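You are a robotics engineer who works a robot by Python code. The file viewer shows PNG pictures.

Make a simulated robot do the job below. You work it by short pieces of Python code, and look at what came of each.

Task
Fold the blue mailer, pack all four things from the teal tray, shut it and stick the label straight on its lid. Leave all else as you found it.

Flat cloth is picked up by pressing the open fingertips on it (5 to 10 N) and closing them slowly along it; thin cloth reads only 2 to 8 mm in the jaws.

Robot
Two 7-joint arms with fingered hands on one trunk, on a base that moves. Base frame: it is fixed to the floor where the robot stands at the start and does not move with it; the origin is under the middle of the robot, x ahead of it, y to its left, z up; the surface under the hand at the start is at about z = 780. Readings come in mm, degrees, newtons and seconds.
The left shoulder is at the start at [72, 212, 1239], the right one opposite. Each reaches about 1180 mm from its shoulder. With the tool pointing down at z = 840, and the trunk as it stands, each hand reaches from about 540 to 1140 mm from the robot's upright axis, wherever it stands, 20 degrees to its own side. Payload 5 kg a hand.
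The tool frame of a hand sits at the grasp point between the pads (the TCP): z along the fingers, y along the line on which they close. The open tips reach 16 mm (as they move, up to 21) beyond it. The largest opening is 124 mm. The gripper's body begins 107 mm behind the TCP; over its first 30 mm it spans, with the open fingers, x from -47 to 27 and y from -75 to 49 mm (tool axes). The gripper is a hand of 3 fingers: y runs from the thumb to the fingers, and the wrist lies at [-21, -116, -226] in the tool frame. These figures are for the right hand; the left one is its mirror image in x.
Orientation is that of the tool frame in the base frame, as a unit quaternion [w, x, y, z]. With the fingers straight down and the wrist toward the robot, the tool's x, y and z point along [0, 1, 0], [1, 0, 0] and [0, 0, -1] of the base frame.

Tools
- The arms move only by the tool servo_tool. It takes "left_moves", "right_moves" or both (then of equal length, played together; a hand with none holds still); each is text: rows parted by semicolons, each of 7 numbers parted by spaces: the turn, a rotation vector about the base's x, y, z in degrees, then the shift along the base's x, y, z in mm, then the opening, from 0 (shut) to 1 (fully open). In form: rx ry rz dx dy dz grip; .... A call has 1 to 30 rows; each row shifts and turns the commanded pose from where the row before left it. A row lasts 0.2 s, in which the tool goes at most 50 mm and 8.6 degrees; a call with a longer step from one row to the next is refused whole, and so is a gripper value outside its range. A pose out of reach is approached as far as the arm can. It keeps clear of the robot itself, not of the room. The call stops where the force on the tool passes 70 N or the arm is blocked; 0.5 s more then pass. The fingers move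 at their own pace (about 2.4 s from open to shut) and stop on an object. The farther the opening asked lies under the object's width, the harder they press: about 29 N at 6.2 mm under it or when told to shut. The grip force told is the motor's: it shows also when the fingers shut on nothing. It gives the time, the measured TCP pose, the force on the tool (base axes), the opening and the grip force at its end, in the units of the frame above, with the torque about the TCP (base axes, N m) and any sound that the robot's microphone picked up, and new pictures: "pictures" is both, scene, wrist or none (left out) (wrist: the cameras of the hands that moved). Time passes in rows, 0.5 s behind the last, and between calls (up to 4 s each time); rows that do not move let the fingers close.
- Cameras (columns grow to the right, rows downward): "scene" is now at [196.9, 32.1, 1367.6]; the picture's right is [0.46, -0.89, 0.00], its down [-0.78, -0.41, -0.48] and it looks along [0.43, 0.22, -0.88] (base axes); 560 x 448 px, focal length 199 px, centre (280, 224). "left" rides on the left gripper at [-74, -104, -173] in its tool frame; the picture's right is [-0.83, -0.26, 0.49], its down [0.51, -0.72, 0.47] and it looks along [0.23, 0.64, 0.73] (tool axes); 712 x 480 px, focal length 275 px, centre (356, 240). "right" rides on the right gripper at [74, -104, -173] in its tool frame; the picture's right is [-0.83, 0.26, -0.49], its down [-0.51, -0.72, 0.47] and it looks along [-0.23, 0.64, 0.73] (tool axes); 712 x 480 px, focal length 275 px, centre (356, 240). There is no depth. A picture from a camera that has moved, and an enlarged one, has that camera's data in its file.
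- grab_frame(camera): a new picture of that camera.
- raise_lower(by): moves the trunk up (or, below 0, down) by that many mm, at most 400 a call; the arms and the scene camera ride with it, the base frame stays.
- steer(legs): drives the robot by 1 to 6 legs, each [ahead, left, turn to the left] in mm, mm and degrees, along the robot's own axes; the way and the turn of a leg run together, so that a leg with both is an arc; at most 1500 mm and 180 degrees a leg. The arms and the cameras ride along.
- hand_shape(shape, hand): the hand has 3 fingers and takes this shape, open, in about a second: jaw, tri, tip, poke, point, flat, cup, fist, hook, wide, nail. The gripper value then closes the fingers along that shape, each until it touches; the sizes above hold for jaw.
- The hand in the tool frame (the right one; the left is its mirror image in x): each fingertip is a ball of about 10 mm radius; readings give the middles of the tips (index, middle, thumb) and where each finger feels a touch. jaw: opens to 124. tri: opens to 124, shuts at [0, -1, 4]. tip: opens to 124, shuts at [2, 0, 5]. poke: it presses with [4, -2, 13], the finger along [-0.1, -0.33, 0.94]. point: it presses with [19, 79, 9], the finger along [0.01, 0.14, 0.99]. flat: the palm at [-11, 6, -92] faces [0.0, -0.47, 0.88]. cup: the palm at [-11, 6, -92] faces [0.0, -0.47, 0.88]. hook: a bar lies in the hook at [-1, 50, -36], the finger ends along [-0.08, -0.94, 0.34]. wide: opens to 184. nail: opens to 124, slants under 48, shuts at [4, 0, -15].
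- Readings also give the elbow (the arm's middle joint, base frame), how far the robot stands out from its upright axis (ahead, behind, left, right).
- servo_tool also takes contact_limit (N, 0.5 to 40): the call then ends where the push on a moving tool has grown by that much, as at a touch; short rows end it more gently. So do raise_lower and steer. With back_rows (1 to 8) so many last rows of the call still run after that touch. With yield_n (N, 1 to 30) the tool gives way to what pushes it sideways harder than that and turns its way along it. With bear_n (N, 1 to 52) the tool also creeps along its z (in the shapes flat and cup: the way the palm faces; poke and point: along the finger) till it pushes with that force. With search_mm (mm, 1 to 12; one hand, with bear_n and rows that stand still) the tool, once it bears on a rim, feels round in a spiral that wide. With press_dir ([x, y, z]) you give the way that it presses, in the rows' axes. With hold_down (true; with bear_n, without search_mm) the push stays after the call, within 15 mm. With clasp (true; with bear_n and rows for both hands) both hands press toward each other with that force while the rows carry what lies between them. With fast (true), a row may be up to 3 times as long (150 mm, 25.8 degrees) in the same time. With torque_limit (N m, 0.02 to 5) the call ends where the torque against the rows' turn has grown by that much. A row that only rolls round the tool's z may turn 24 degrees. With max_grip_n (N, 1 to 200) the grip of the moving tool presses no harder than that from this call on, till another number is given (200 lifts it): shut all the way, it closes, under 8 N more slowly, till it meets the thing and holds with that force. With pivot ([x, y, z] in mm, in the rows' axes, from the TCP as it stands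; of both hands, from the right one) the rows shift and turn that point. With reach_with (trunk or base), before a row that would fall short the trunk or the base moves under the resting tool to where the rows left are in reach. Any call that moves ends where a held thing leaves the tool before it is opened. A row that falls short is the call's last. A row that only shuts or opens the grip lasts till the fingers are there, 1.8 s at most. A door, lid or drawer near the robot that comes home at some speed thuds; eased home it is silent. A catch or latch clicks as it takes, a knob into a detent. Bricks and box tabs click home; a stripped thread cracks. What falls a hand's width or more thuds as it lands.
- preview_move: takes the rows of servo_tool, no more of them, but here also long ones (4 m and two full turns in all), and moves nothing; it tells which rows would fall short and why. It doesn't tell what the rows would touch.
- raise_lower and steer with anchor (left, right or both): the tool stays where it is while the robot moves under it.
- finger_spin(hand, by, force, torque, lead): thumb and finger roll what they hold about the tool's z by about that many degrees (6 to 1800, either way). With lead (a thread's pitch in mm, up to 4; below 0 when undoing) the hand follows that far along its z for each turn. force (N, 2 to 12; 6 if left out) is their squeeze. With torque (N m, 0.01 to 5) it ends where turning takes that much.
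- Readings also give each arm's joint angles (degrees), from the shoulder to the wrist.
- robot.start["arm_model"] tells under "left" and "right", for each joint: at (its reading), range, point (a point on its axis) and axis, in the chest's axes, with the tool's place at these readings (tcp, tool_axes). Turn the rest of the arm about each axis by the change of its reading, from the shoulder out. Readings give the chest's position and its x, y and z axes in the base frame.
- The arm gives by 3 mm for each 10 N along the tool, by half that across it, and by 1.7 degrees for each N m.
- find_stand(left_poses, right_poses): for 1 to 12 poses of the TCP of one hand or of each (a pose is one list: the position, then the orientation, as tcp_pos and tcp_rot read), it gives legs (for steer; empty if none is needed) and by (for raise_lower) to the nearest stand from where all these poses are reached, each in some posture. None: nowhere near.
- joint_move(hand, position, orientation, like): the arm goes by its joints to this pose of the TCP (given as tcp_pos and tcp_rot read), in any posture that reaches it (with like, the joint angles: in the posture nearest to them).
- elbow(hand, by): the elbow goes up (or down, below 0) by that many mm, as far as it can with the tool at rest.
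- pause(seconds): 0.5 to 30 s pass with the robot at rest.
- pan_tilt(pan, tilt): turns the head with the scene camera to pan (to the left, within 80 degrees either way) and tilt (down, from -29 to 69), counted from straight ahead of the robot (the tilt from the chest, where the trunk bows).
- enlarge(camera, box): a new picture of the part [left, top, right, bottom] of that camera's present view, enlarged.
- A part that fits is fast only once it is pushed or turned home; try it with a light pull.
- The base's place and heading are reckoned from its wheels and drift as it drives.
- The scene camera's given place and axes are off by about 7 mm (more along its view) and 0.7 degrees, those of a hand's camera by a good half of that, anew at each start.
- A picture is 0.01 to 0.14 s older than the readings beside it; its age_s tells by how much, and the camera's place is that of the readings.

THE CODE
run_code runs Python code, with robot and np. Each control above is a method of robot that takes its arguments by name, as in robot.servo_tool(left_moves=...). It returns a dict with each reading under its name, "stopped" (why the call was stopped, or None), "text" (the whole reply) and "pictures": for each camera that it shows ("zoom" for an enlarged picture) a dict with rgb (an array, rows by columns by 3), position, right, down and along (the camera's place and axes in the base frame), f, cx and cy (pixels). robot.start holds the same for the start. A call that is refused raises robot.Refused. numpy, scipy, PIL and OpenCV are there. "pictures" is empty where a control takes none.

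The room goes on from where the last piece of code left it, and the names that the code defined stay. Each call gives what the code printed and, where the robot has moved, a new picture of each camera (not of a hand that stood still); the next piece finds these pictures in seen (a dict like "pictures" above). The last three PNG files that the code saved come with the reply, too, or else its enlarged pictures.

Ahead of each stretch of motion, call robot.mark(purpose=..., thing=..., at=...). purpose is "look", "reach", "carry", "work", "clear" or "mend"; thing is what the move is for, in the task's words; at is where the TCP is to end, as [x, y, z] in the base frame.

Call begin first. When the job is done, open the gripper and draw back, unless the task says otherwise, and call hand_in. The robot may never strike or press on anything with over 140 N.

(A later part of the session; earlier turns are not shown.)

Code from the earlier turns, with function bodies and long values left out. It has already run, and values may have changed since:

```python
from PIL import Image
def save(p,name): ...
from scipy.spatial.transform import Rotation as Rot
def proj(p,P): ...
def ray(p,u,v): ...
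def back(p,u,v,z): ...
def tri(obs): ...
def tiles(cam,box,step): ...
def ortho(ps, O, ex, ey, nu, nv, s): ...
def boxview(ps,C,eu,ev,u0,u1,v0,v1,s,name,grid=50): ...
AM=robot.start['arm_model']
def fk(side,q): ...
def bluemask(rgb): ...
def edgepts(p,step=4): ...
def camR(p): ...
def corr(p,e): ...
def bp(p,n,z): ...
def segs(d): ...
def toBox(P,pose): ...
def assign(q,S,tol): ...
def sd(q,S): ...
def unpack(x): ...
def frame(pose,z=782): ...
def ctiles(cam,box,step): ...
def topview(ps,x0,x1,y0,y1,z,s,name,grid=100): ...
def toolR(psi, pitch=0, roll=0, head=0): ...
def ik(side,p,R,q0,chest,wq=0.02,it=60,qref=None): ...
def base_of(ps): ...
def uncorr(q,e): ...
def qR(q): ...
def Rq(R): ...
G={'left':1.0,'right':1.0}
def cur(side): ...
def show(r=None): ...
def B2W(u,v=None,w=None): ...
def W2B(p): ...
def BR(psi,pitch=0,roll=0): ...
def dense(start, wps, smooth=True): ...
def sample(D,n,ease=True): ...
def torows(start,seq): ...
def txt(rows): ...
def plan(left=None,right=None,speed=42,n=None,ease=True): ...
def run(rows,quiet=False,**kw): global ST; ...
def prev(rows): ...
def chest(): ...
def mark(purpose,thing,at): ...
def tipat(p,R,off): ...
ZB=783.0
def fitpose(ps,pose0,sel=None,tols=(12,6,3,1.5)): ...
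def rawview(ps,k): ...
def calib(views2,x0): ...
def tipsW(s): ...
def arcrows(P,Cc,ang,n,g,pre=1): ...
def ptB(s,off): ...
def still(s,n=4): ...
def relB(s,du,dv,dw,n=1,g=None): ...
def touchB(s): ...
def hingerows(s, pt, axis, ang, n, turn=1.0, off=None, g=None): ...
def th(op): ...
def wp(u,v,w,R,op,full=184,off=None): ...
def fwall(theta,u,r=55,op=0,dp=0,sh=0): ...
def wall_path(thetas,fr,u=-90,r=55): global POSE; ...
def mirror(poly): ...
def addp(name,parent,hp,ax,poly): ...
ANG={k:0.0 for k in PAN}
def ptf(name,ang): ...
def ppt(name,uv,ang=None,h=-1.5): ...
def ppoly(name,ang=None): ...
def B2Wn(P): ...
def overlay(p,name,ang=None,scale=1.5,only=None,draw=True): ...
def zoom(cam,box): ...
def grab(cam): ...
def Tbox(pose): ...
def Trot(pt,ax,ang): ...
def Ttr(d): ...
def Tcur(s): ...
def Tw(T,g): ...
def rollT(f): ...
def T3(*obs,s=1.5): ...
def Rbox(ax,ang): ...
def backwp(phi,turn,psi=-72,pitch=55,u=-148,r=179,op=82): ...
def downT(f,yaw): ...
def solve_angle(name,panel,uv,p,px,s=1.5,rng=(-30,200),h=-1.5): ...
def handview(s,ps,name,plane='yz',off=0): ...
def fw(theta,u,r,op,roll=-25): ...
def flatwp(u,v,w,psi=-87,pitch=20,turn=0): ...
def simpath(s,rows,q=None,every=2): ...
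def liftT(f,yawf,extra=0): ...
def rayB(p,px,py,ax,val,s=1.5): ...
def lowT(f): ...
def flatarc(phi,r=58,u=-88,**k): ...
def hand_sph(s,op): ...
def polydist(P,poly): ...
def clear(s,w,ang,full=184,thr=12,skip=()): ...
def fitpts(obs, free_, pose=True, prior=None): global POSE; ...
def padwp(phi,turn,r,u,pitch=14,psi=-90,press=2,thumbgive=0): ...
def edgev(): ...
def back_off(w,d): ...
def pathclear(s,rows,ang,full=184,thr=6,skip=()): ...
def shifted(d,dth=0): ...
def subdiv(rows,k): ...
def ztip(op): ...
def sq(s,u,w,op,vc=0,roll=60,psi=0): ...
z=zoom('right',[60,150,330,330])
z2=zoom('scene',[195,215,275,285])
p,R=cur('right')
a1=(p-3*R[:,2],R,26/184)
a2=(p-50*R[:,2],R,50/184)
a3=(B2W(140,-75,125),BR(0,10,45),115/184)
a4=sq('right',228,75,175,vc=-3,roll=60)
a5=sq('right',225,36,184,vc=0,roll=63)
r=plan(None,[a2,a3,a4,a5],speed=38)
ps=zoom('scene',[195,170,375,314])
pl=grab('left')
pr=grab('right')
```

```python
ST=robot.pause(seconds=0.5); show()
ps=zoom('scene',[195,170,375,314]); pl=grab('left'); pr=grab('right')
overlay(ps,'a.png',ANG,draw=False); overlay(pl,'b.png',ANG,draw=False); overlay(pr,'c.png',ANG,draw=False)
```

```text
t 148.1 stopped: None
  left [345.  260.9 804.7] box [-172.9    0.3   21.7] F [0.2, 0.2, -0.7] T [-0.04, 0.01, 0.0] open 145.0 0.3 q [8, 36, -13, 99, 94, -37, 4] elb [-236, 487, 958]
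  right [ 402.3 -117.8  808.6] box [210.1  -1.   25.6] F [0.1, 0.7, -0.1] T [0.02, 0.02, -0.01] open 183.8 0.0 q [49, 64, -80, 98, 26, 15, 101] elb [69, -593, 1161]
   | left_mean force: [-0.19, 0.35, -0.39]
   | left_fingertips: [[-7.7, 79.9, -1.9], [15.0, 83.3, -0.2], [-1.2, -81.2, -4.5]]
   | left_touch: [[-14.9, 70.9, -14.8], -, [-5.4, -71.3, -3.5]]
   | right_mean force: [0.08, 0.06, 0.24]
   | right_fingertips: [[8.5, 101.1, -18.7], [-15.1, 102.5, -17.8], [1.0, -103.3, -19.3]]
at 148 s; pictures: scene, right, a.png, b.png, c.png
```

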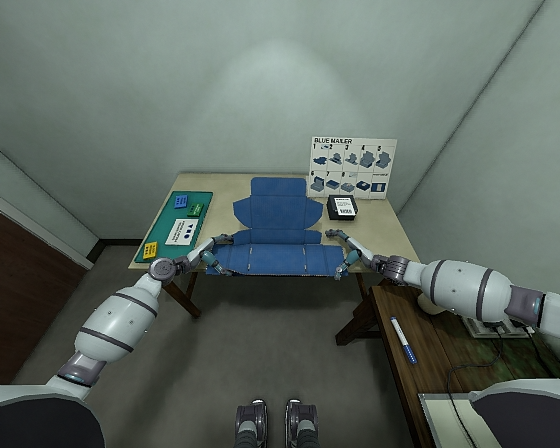

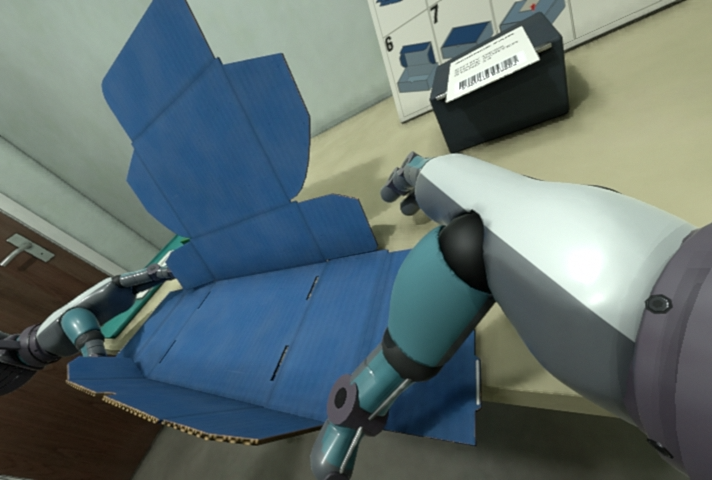

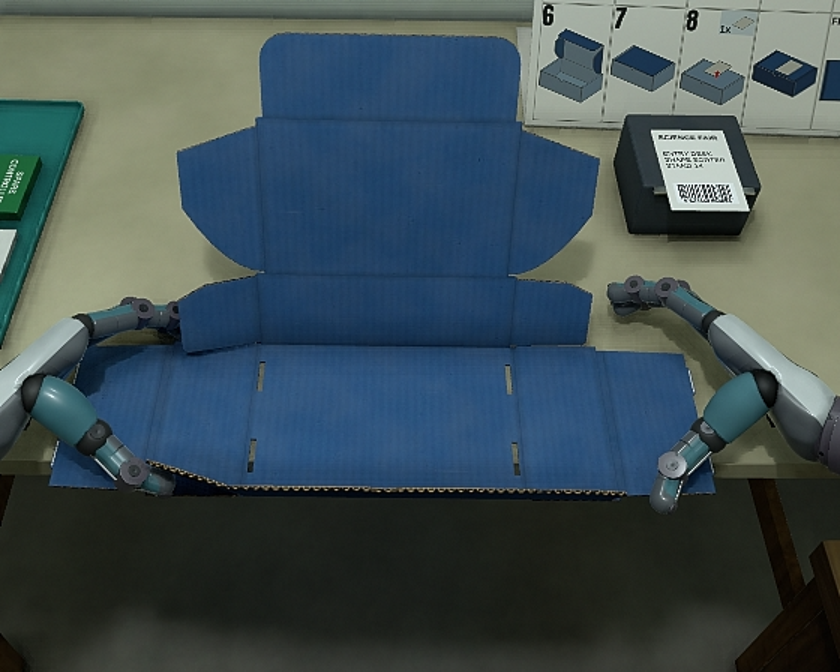

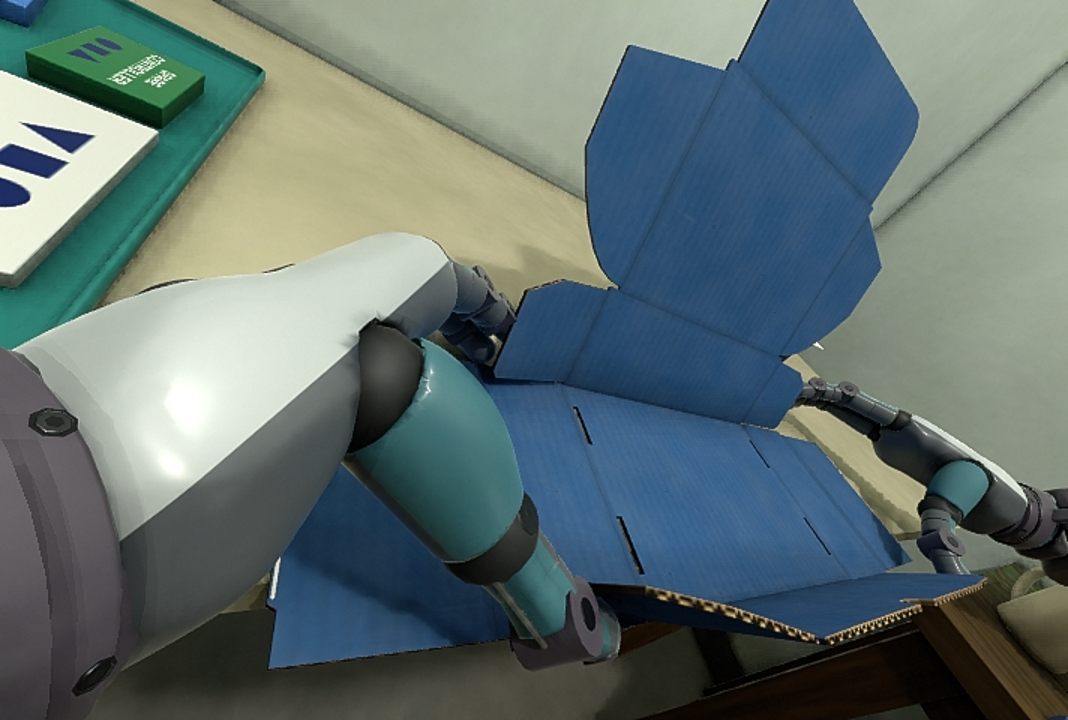

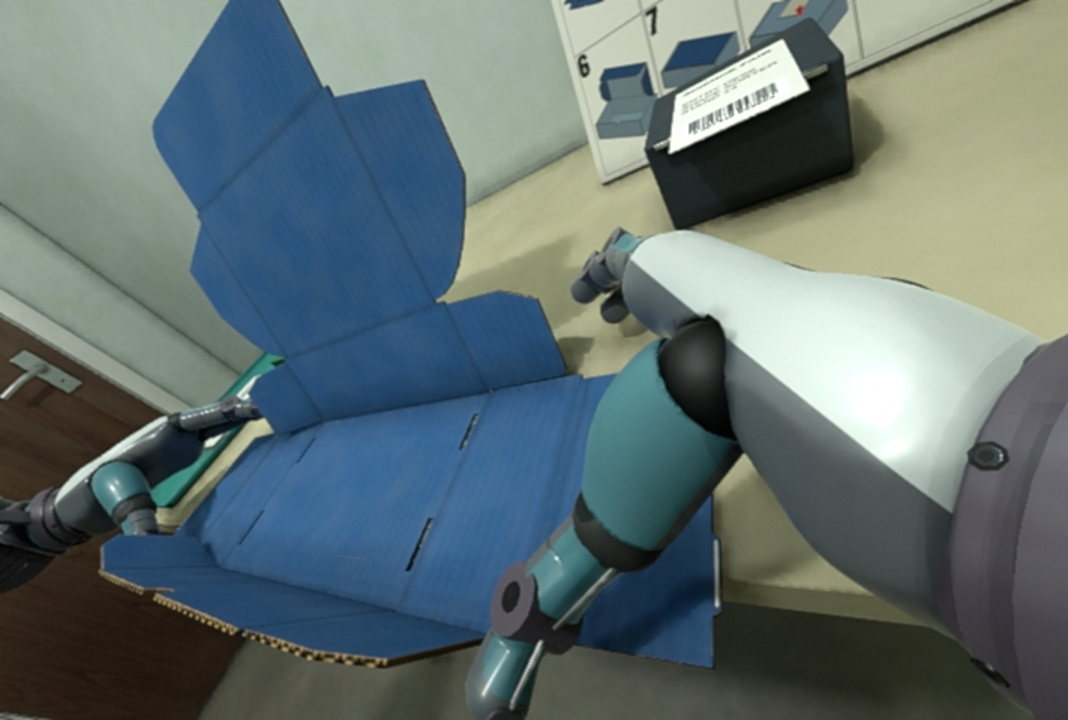

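```python
fitpts([(ps,50,486,'iL',(-280.5,-70.4)),(ps,683,354,'iR',(280.5,70.4)),(ps,715,494,'iR',(280.5,-70.4)),
(pl,271,668,'iL',(-280.5,-70.4)),(pl,816,442,'iR',(280.5,70.4)),(pl,910,560,'iR',(280.5,-70.4)),(pl,525,291,'eBL',(-189,136)),(pl,645,588,'eFL',(-189,-136)),(pl,825,640,'F',(-117.3,-153)),(pl,986,579,'eFR',(189,-136)),
(pr,713,667,'iR',(280.5,-70.4)),(pr,538,298,'eBR',(189,136)),(pr,386,664,'eFR',(189,-136)),(pr,105,537,'eFL',(-164,-149)),(ps,592,293,'eBR',(189,136)),(ps,181,300,'eBL',(-189,136)),(ps,146,461,'eFL',(-189,-136)),(ps,625,495,'eFR',(189,-136)),(ps,256,120,'lid',(-109.5,303)),(ps,523,123,'lid',(109.5,303))],['F','B','lid','eBL','eFL'])
edgev()
for s in ('left','right'): print(s,[W2B(t).round(1) for t in tipsW(s)],W2B(cur(s)[0]).round(1))
for w in (25,28):
  for u in (195,188,183): print(w,u,clear('right',sq('right',u,w,184,vc=1,roll=63),ANG,thr=8))
```

```text
pose [367.3  84.    7.8] {'F': 67.3, 'B': 66.8, 'lid': 4.6, 'eBL': 18.1, 'eFL': 18.2} res [ 0.8  1.7  0.1  2.8  3.5  2.   0.9  1.5  3.9 17.2  1.9  2.1  1.8 11.2
  1.1  1.3  2.   0.9  0.8  1.2]
edge v [-42. -40. -39.]
left [array([-177.6,   82. ,   29.4]), array([-186.5,   85.2,    8.4]), array([-180.6,  -79.2,   24.9])] [-178.3    2.    21.7]
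right [array([215.8, 108.6,  41.4]), array([225.7, 110.1,  20. ]), array([223.1, -95.8,  35.6])] [204.7   7.2  25.6]
25 195 [(1, 'Itip', 'eBR'), (3, 'Ttip', 'eFR'), (4, 'Idip', 'eBR')]
25 188 [(-3, 'Idip', 'eBR'), (0, 'Itip', 'eBR'), (2, 'Ttip', 'eFR'), (3, 'Tip', 'eFR')]
25 183 [(-7, 'Idip', 'eBR'), (-2, 'Tip', 'eFR'), (0, 'Itip', 'eBR'), (2, 'Ttip', 'eFR')]
28 195 [(-1, 'Itip', 'eBR'), (2, 'Ttip', 'eFR'), (4, 'Idip', 'eBR')]
28 188 [(-3, 'Idip', 'eBR'), (-1, 'Itip', 'eBR'), (1, 'Ttip', 'eFR'), (3, 'Tip', 'eFR')]
28 183 [(-8, 'Idip', 'eBR'), (-2, 'Tip', 'eFR'), (-1, 'Itip', 'eBR'), (1, 'Ttip', 'eFR'), (8, 'Mdip', 'eBR')]
at 148 s; pictures: none, as the robot has not moved
```

```python
w1=sq('right',210,26,184,vc=2,roll=63); w2=sq('right',190,25,184,vc=2,roll=63)
r=plan(None,[w1,w2],speed=12)['right']
r=np.vstack([r,relB('right',0,0,3,1,g=165/184),relB('right',0,0,3,1,g=145/184),relB('right',0,0,0,1,g=144/184)])
mark('work','right ears of the blue mailer',cur('right')[0]+r[:,3:6].sum(0))
run({'right':r}); touchB('right')
for s in ('left','right'): print(s,[W2B(t).round(1) for t in tipsW(s)],W2B(cur(s)[0]).round(1))
ps=zoom('scene',[195,170,375,314]); overlay(ps,'a.png',ANG)
```

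```text
t 150.3 stopped: None
  left [345.  261.  804.9] box [-178.4    2.    21.9] F [-0.1, 1.3, -0.5] T [0.0, 0.01, 0.04] open 145.1 0.9 q [8, 36, -13, 99, 94, -36, 4] elb [-239, 485, 957]
  right [394.1 -87.8 804.9] box [173.8   3.2  21.9] F [-0.6, -1.0, 0.3] T [-0.03, -0.02, -0.01] open 163.4 5.1 q [44, 62, -74, 100, 29, 10, 96] elb [62, -584, 1136]
   | left_fingertips: [[-7.7, 79.9, -1.9], [15.0, 83.3, -0.2], [-1.2, -81.2, -4.5]]
   | left_touch: [[-13.4, 70.5, -17.6], -, -]
   | right_fingertips: [[8.6, 85.3, -5.9], [-15.6, 88.4, -5.5], [-0.7, -88.6, -8.3]]
   | right_touch: [[14.0, 76.2, -22.1], -, [4.5, -76.4, -10.5]]
   | right joints allow a turn about the tool's z of: [200.0, -360.0]
right touch [[14.0, 76.2, -22.1], None, [4.5, -76.4, -10.5]]
   -> [187.4  79.4  44.3]
   -> [180.9 -73.2  30.8]
left [array([-178.1,   82. ,   29.5]), array([-186.9,   85.2,    8.5]), array([-180.4,  -79.2,   25.2])] [-178.4    2.    21.9]
right [array([175.4,  88.5,  32.1]), array([186.1,  91.5,  10.4]), array([181.3, -85.4,  25.2])] [173.8   3.2  21.9]
at 150 s; pictures: scene, right, a.png
```

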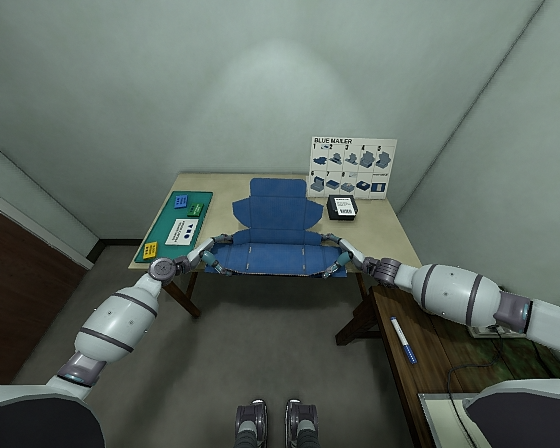

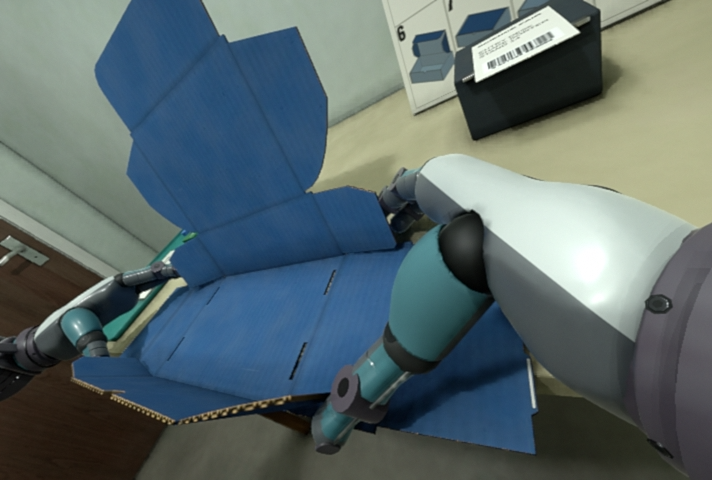

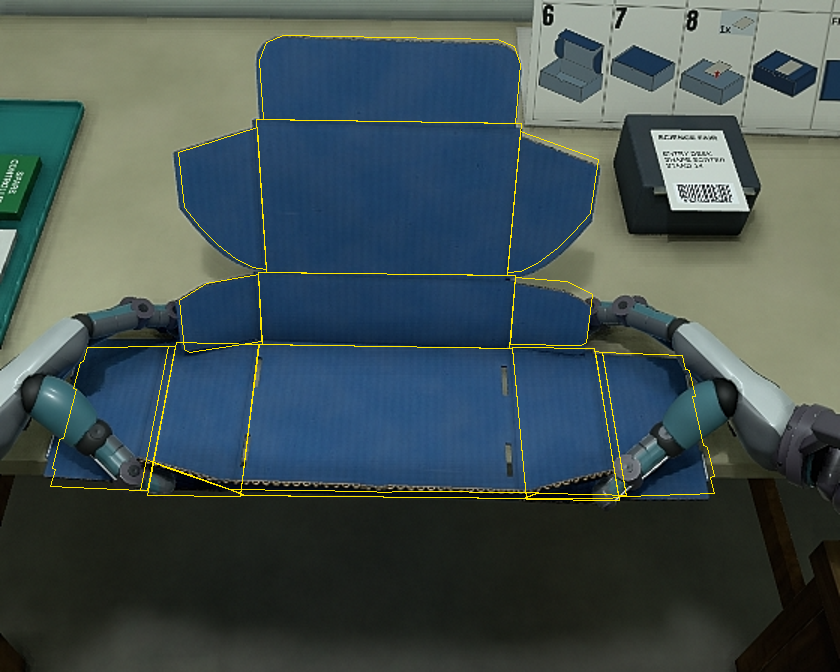

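```python
rows={}
for s,m in (('left',-1),('right',1)):
    t=W2B(sq(s,162,37,78,vc=2,roll=63)[0])-W2B(cur(s)[0])
    a=np.vstack([relB(s,0,0,t[2]*0.4,4),relB(s,t[0],t[1],t[2]*0.6,8)])
    a[:,6]=np.r_[np.linspace(130,78,6),[78]*6]/184; rows[s]=a
mark('work','ears of the blue mailer',sq('right',162,37,78)[0])
run(rows); touchB('left'); touchB('right')
for s in ('left','right'): print(s,[W2B(t).round(1) for t in tipsW(s)],W2B(cur(s)[0]).round(1))
ps=zoom('scene',[195,170,375,314]); overlay(ps,'a.png',ANG,draw=False)
```

```text
t 153.2 stopped: stopped in row 12 (left hand): the held thing left the tool; the commanded pose is now the measured one
  left [347.  252.3 819.7] box [-169.5    2.8   36.7] F [0.3, -0.1, -0.7] T [-0.02, 0.01, 0.03] open 76.3 0.0 q [8, 37, -14, 101, 92, -36, 8] elb [-236, 492, 962]
  right [392.5 -82.6 822. ] box [168.5   2.3  39. ] F [0.6, -0.2, -0.6] T [0.0, -0.02, 0.03] open 99.9 7.0 q [44, 63, -73, 102, 29, 9, 96] elb [59, -591, 1140]
   | left_fingertips: [[-9.3, 49.0, 4.6], [14.1, 48.2, 5.1], [0.1, -49.6, 2.3]]
   | left_touch: [[-11.2, 40.9, 7.3], -, -]
   | right_fingertips: [[7.8, 55.1, 6.3], [-15.5, 57.8, 5.1], [-0.5, -57.8, 5.4]]
   | left joints allow a turn about the tool's z of: [170.0, -160.0]
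   | right joints allow a turn about the tool's z of: [200.0, -360.0]
   | stopped in row 12 (left hand): the held thing left the tool; the commanded pose is now the measured one
left touch [[-11.2, 40.9, 7.3], None, None]
   -> [-158.5   43.9   43.3]
right touch None
left [array([-161.9,   52. ,   42.8]), array([-172.2,   51. ,   21.8]), array([-166.8,  -46.7,   35.6])] [-169.5    2.8   36.7]
right [array([159.5,  57.4,  43. ]), array([171.2,  60.1,  22.8]), array([163.7, -55.5,  36.2])] [168.5   2.3  39. ]
at 154 s; pictures: scene, right, left, a.png
```

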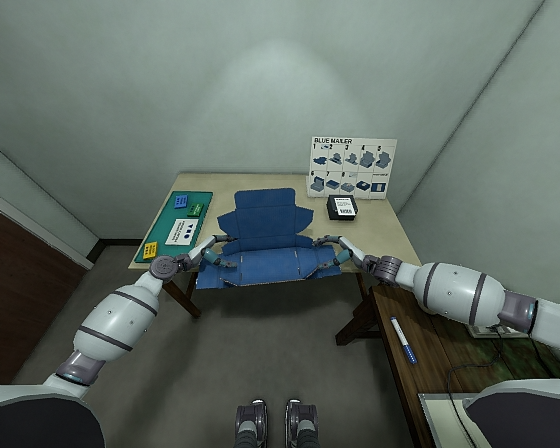

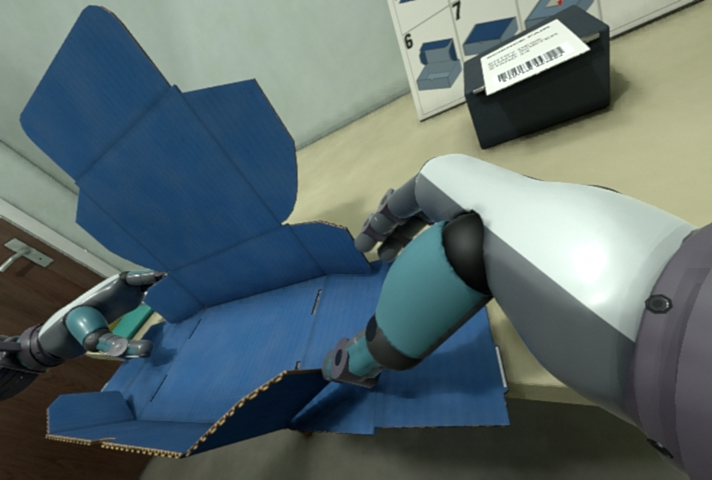

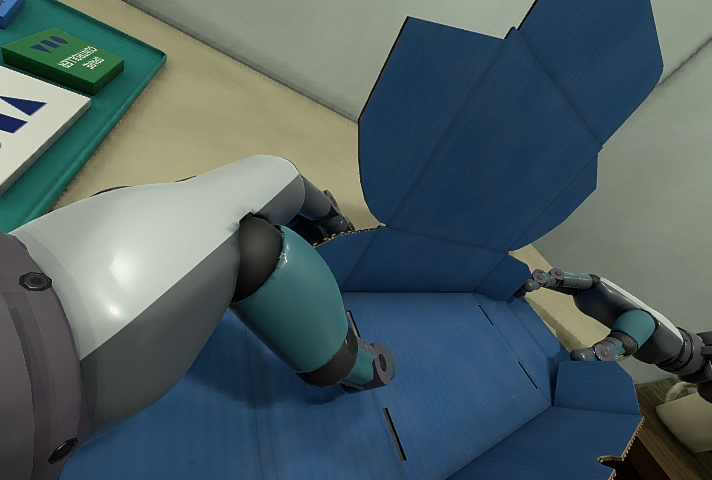

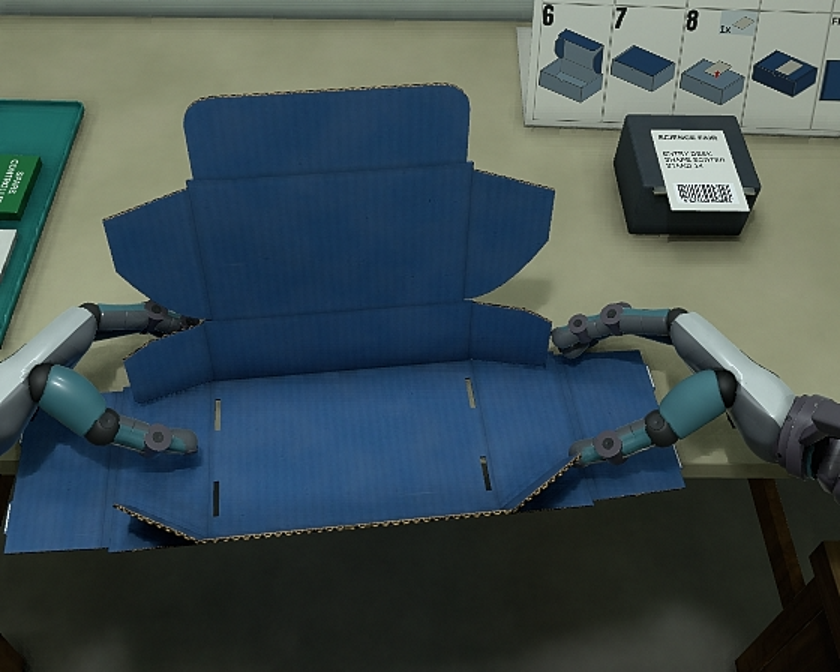

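```python
ps=zoom('scene',[185,170,365,314]); pl=grab('left'); pr=grab('right')
overlay(ps,'a.png',ANG,draw=False); overlay(pl,'b.png',ANG,draw=False); overlay(pr,'c.png',ANG,draw=False)
```

```text
at 156 s; pictures: a.png, b.png, c.png
```

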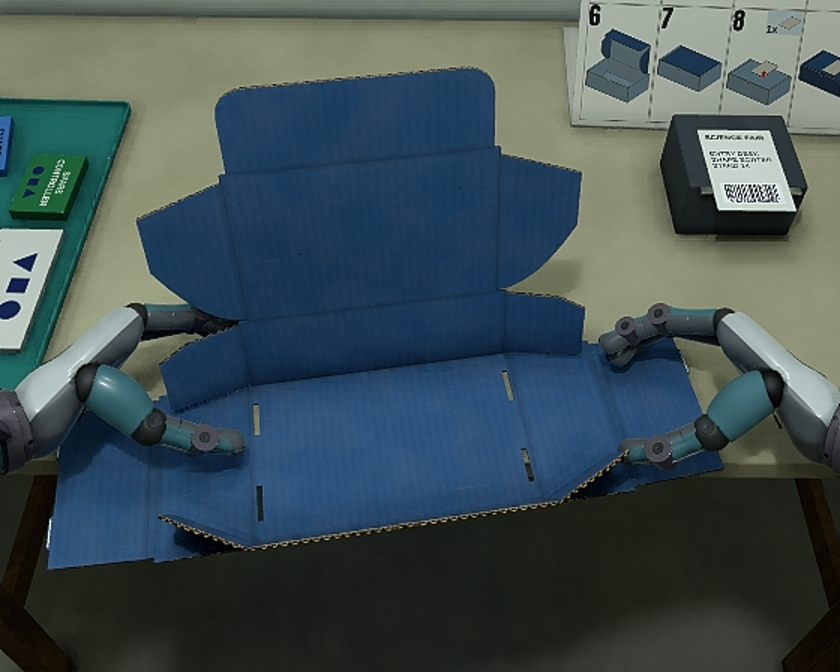

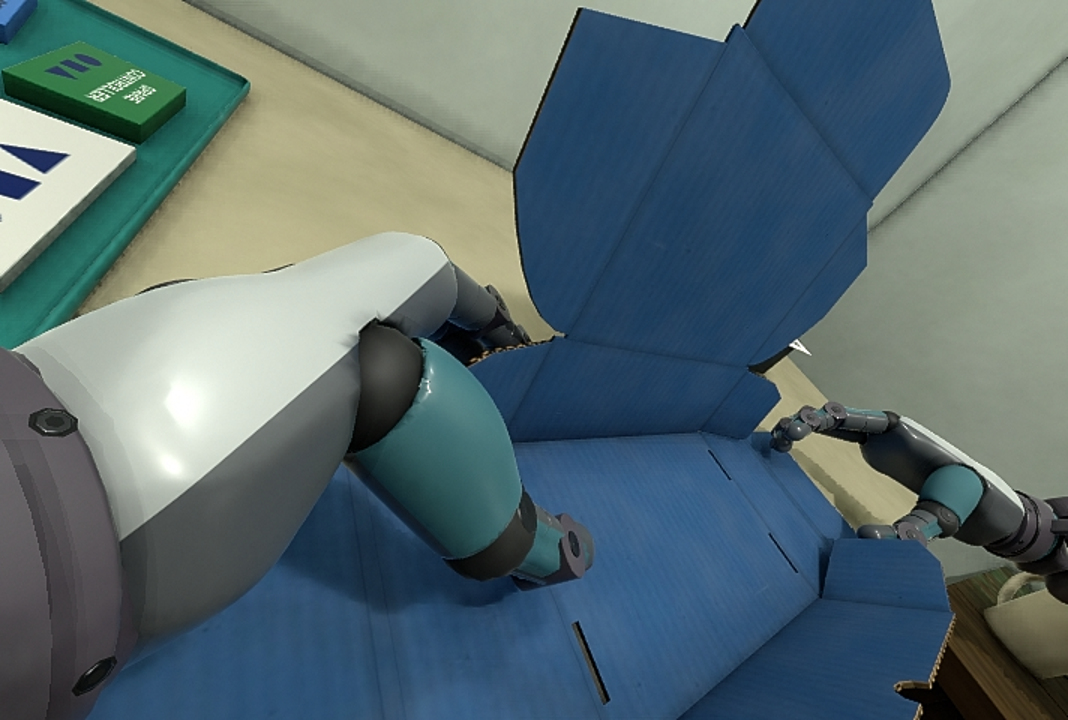

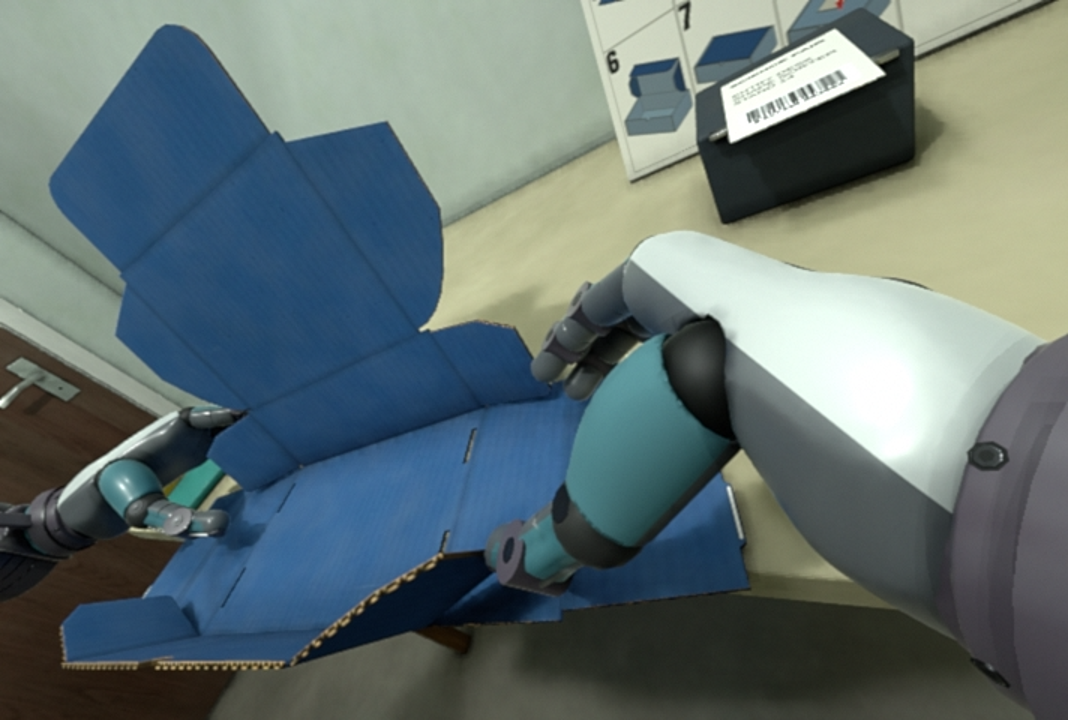

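```python
POSE=np.array([335,118,17.]); ANG.update(eFL=25,eFR=40,eBL=35,eBR=18,F=64,B=70)
fitpts([(ps,49,569,'iL',(-280.5,-70.4)),(ps,680,337,'iR',(280.5,70.4)),(ps,723,468,'iR',(280.5,-70.4)),
(ps,160,518,'eFL',(-189,-136)),(ps,245,548,'F',(-117.3,-153)),(ps,561,501,'F',(117.3,-153)),(ps,628,452,'eFR',(189,-136)),(ps,584,307,'eBR',(189,136)),(ps,160,366,'eBL',(-189,136)),(ps,218,175,'lid',(-109.5,303)),(ps,500,147,'lid',(109.5,303)),
(pl,858,531,'iR',(280.5,-70.4)),(pl,779,396,'eBR',(189,136)),(pl,920,542,'eFR',(189,-136)),(pl,950,613,'F',(117.3,-153)),(pl,738,25,'lid',(-109.5,303)),
(pr,749,589,'iR',(280.5,-70.4)),(pr,515,327,'eBR',(189,136)),(pr,443,553,'eFR',(189,-136)),(pr,292,664,'F',(117.3,-153)),(pr,63,664,'F',(-117.3,-153)),(pr,78,605,'eFL',(-189,-136)),(pr,209,452,'eBL',(-189,136)),(pr,276,132,'lid',(109.5,303))],['F','B','lid','eBL','eFL','eFR','eBR'])
edgev()
for s in ('left','right'): print(s,[W2B(t).round(1) for t in tipsW(s)],W2B(cur(s)[0]).round(1), clear(s,(*cur(s),78/184),ANG,thr=8))
overlay(ps,'a.png',ANG); overlay(pr,'c.png',ANG)
```

```text
pose [338.1 117.2  17.6] {'F': 63.8, 'B': 75.9, 'lid': 4.4, 'eBL': 21.1, 'eFL': 27.1, 'eFR': 24.5, 'eBR': 15.5} res [ 0.3 10.2  0.8  1.   1.9  1.5  0.1  0.8  0.8  2.7  1.6 19.5  1.2  2.
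  2.8  2.1  1.3  0.9  2.6  1.4  8.6  9.1  5.7  4.2]
edge v [ 17. -16. -49.]
left [array([-110.2,   96.5,   42.8]), array([-120.5,   97.3,   21.8]), array([-1.318e+02,  1.000e-01,  3.560e+01])] [-126.1   49.4   36.7] [(-2, 'Itip', 'B'), (1, 'Itip', 'eBL'), (6, 'Mtip', 'B'), (6, 'Mtip', 'eBL')]
right [array([207.4,  47.3,  43. ]), array([219.4,  47.9,  22.8]), array([192.4, -64.7,  36.2])] [206.9  -8.6  39. ] [(2, 'Ttip', 'eFR')]
at 156 s; pictures: a.png, c.png
```

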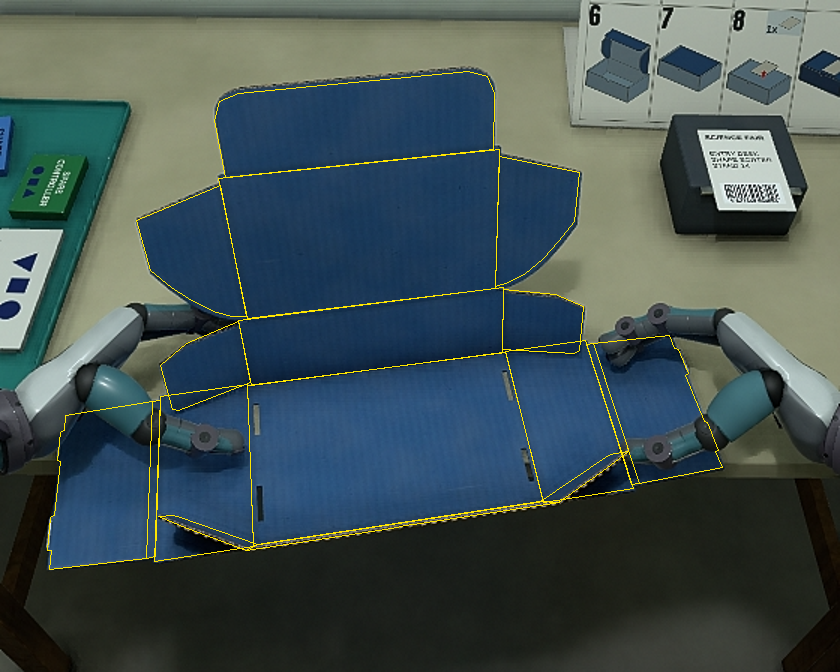

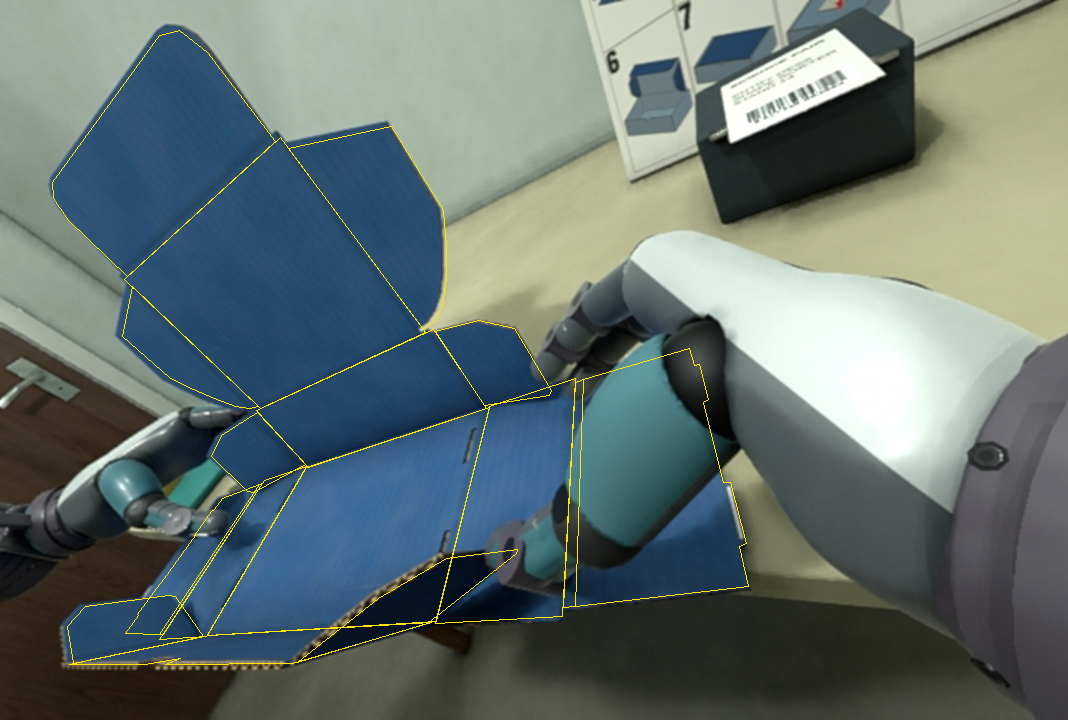

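```python
p,R=cur('left'); C,eu,ev=frame(POSE,ZB)
R2=Rot.from_euler('z',20,degrees=True).as_matrix()@R
tt=tipsW('left')[2]; off=R.T@(tt-p)
for v in range(40,76,5):
    w=(tipat(B2W(-112,v,31),R2,off),R2,78/184); print(v,clear('left',w,ANG,thr=5), W2B(w[0]+R2@[14,48,5]).round())
def holdwp(s,u,v,w,psi,op,pitch=5,roll=0):
    m=1 if s=='right' else -1; R=BR(m*psi,pitch,m*roll); return (tipat(B2W(u,v,w),R,[0,0,5]),R,op/184)
pr_,Rr=cur('right')
b1=(pr_+22*eu+[0,0,35],Rr,78/184); b2=(B2W(190,-15,125),BR(25,0,35),85/184); b3=holdwp('right',65,12,105,62,90)
r=plan(None,[b1,b2,b3],speed=40); pathclear('right',r['right'],ANG,thr=8); prev(r); simpath('right',r['right'],every=3)
```

```text
40 [] [-135.  135.   17.]
45 [] [-135.  140.   17.]
50 [] [-135.  145.   17.]
55 [(2, 'Tbase', 'eBL')] [-135.  150.   17.]
60 [(-3, 'Tbase', 'eBL')] [-135.  155.   17.]
65 [(-6, 'Tbase', 'eBL')] [-135.  160.   17.]
70 [(-9, 'Tbase', 'eBL'), (1, 'Tmcp', 'eBL'), (2, 'Ttip', 'B'), (4, 'Ttip', 'eBL')] [-135.  165.   17.]
75 [(-10, 'Tbase', 'eBL'), (-4, 'Tmcp', 'eBL'), (-2, 'Ttip', 'B'), (0, 'Ttip', 'eBL'), (4, 'Tip', 'eBL')] [-135.  170.   17.]
16 rows: every row is in reach
right fingertips at the last pose, as now bent (base frame): [[370.0, 108.0, 892.0], [392.0, 104.0, 892.0], [359.0, 4.0, 886.0]]
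0 [46, 65, -75, 104, 29, 9, 98] 0.0 elb [61, -599, 1162] wr [310, -319, 926]
3 [81, 66, -109, 106, 12, 10, 113] 0.0 elb [129, -593, 1256] wr [350, -311, 995]
6 [108, 58, -135, 108, -6, 12, 127] 0.0 elb [198, -550, 1349] wr [386, -272, 1060]
9 [115, 49, -141, 110, -17, 9, 128] 0.0 elb [244, -497, 1389] wr [393, -206, 1090]
12 [118, 39, -144, 112, -26, 2, 124] 0.0 elb [285, -427, 1418] wr [381, -133, 1102]
15 [120, 29, -147, 113, -28, -5, 119] 0.5 elb [310, -356, 1448] wr [366, -78, 1108]
at 156 s; pictures: scene, right
```

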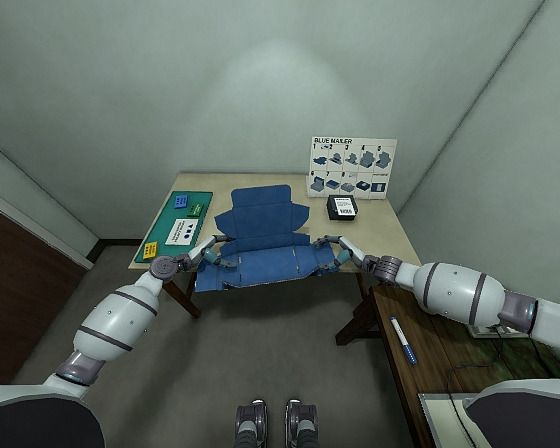

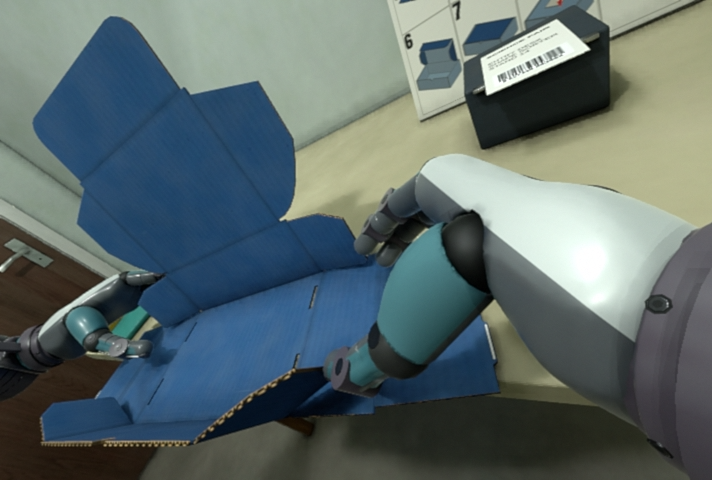

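```python
p,R=cur('left'); R2=Rot.from_euler('z',28,degrees=True).as_matrix()@R; R1=Rot.from_euler('z',18,degrees=True).as_matrix()@R
G['left']=78/184; G['right']=78/184
l1=(tipat(B2W(-122,42,33),R1,off),R1,78/184); l2=(tipat(B2W(-108,68,31),R2,off),R2,78/184); l3=(tipat(B2W(-76,112,31),R2,off),R2,78/184)
print(clear('left',l1,ANG,thr=6),clear('left',l2,ANG,thr=6))
ra=plan([l1,l2],None,n=7,ease=False)['left']
rb=torows(l2,[(l2[0]+(l3[0]-l2[0])*t,R2,78/184) for t in np.arange(1,10)/9])
rl=np.vstack([ra,rb]); rr=plan(None,[b1,b2,b3],n=len(rl))['right']; print(len(rl),len(rr))
prev({'left':rl})
mark('mend','blue mailer',l3[0])
run({'left':rl,'right':rr})
ps=zoom('scene',[195,170,375,314]); pl=grab('left'); pr=grab('right')
POSE=np.array([366,108,9.]); ANG['B']=70
overlay(ps,'a.png',ANG); overlay(pl,'b.png',ANG); overlay(pr,'c.png',ANG)
```

```text
[] [(-2, 'Tbase', 'eBL'), (4, 'Ttip', 'B')]
16 16
16 rows: every row is in reach
left fingertips at the last pose, as now bent (base frame): [[504.0, 277.0, 821.0], [497.0, 285.0, 800.0], [421.0, 222.0, 814.0]]
t 159.3 stopped: None
  left [460.7 255.5 815.5] box [-94.7 158.8  32.5] F [-0.2, -0.2, 0.3] T [0.0, 0.03, -0.02] open 77.0 0.0 q [11, 16, -6, 101, 41, -31, 46] elb [-201, 341, 887]
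  right [369.7  59.2 892.6] box [ 64.9  12.6 109.6] F [1.9, -0.7, -0.6] T [-0.02, 0.06, 0.04] open 89.5 0.0 q [120, 29, -147, 113, -22, -5, 113] elb [309, -359, 1447]
   | left_fingertips: [[-8.4, 47.7, 5.1], [14.1, 48.2, 5.1], [0.1, -49.6, 2.3]]
   | right_fingertips: [[7.9, 53.9, 4.9], [-14.8, 54.6, 4.7], [-0.6, -54.8, 4.1]]
   | left joints allow a turn about the tool's z of: [20.0, -110.0]
   | right joints allow a turn about the tool's z of: [0.0, -360.0]
at 159 s; pictures: scene, right, left, a.png, b.png, c.png
```

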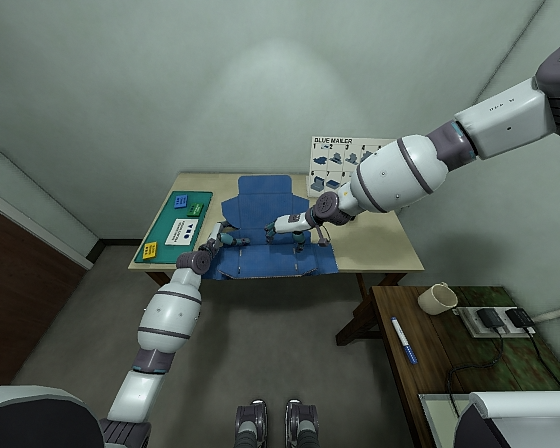

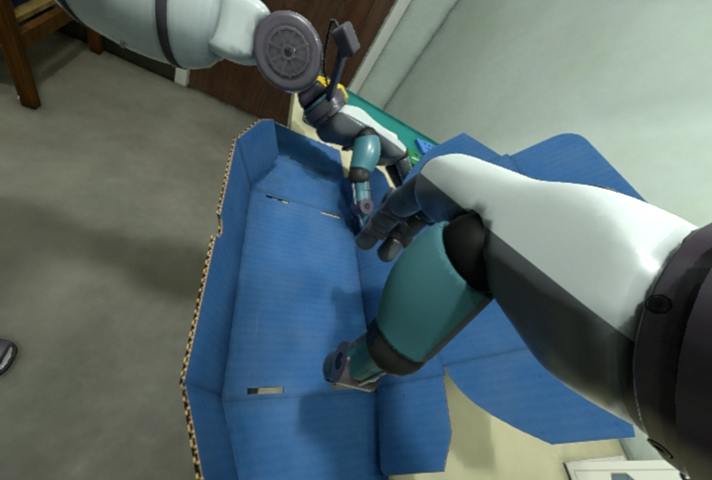

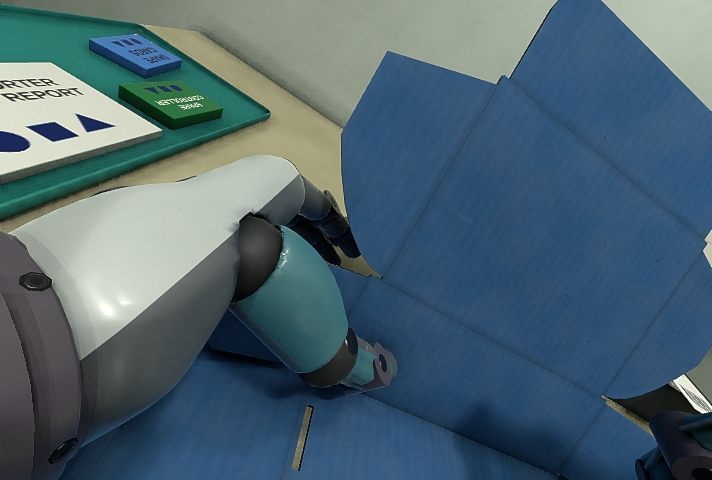

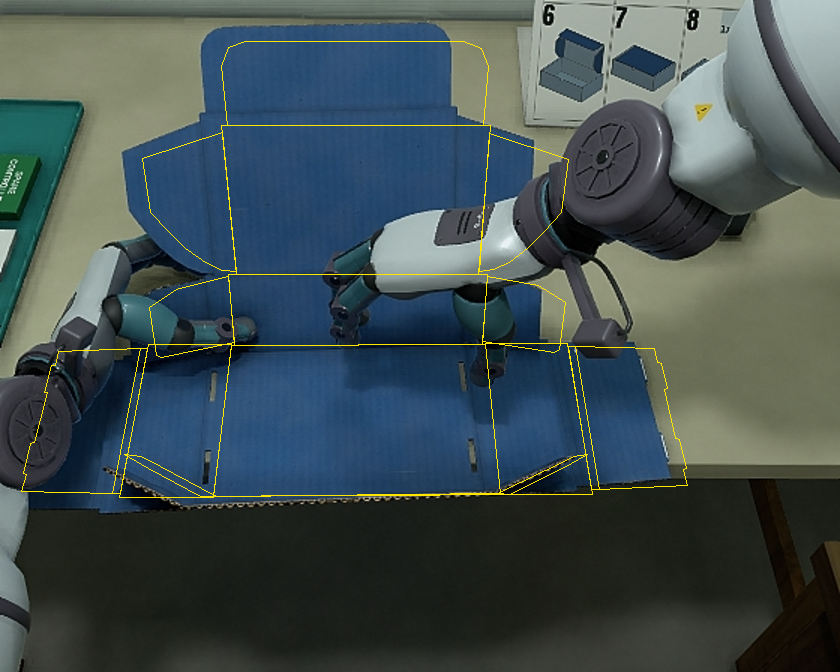

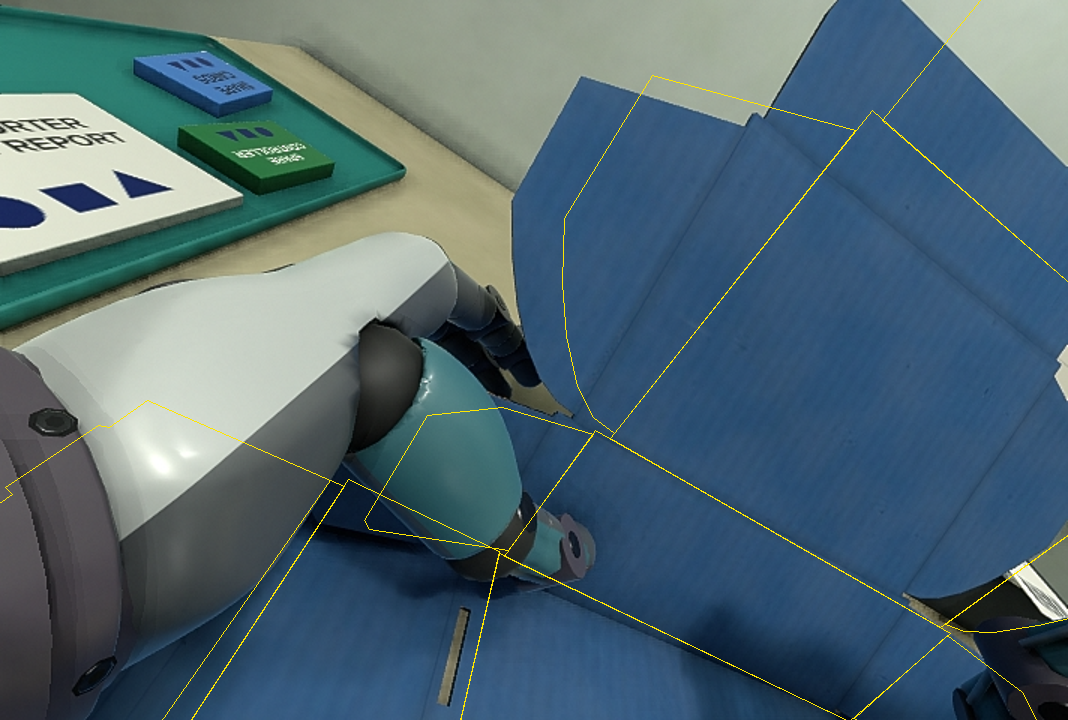

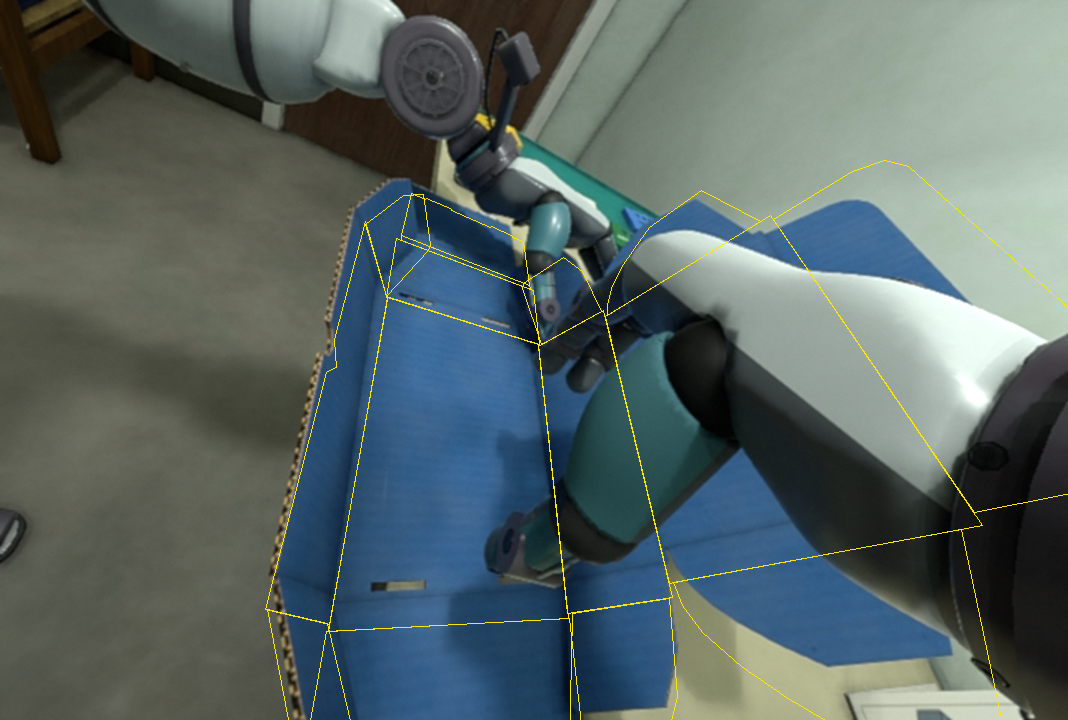

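```python
POSE=np.array([358,127,11.])
fitpts([(ps,636,341,'iR',(280.5,70.4)),(ps,669,479,'iR',(280.5,-70.4)),(ps,185,506,'F',(-117.3,-153)),(ps,104,468,'eFL',(-189,-136)),(ps,576,452,'eFR',(189,-136)),(ps,199,113,'lid',(-109.5,303)),(ps,457,107,'lid',(109.5,303)),
(ps,212,386,'base',(-113.7,40)),(ps,207,464,'base',(-113.7,-40)),(ps,463,376,'base',(113.7,40)),(ps,472,455,'base',(113.7,-40)),
(pl,465,609,'base',(-113.7,55)),(pl,444,705,'base',(-113.7,25)),(pr,372,587,'base',(113.7,-55)),(pr,426,585,'base',(113.7,-25)),(pl,754,114,'lid',(-109.5,303)),(pr,668,707,'eBR',(189,136)),(pr,275,577,'F',(117.3,-153)),(pr,352,208,'F',(-117.3,-153)),(pr,408,180,'eFL',(-189,-136))],['F','B','lid','eFL','eFR','eBR'])
edgev()
for s in ('left','right'): print(s,[W2B(t).round(1) for t in tipsW(s)],W2B(cur(s)[0]).round(1), clear(s,(*cur(s),G[s]),ANG,thr=8))
for s in ('left','right'): print(AM[s]['range'])
```

```text
pose [359.4 122.5  11.3] {'F': 63.7, 'B': 60.9, 'lid': 1.2, 'eFL': 26.0, 'eFR': 23.4, 'eBR': 15.6} res [1.9 1.5 1.9 1.3 3.4 1.8 1.2 3.  2.  0.6 0.8 2.1 2.3 3.5 1.6 0.5 0.1 0.2
 2.1 1.1]
edge v [-27. -38. -49.]
left [array([-123.2,  172.2,   37.4]), array([-132.8,  168.2,   17.4]), array([-87.7,  81.3,  31.6])] [-110.6  125.4   32.5] [(-4, 'palm', 'eBL'), (0, 'Ttip', 'B')]
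right [array([ 11. ,  10.7, 109.4]), array([ 18.9,  32. , 109.6]), array([114.6, -22.2, 100.8])] [ 64.1  -2.3 109.6] []
[[-66.0, 170.0], [-23.0, 147.0], [-147.0, 147.0], [2.0, 144.0], [-164.0, 164.0], [-115.0, 115.0], [-172.0, 172.0]]
[[-66.0, 170.0], [-23.0, 147.0], [-147.0, 147.0], [2.0, 144.0], [-164.0, 164.0], [-115.0, 115.0], [-172.0, 172.0]]
at 159 s; pictures: none, as the robot has not moved
```

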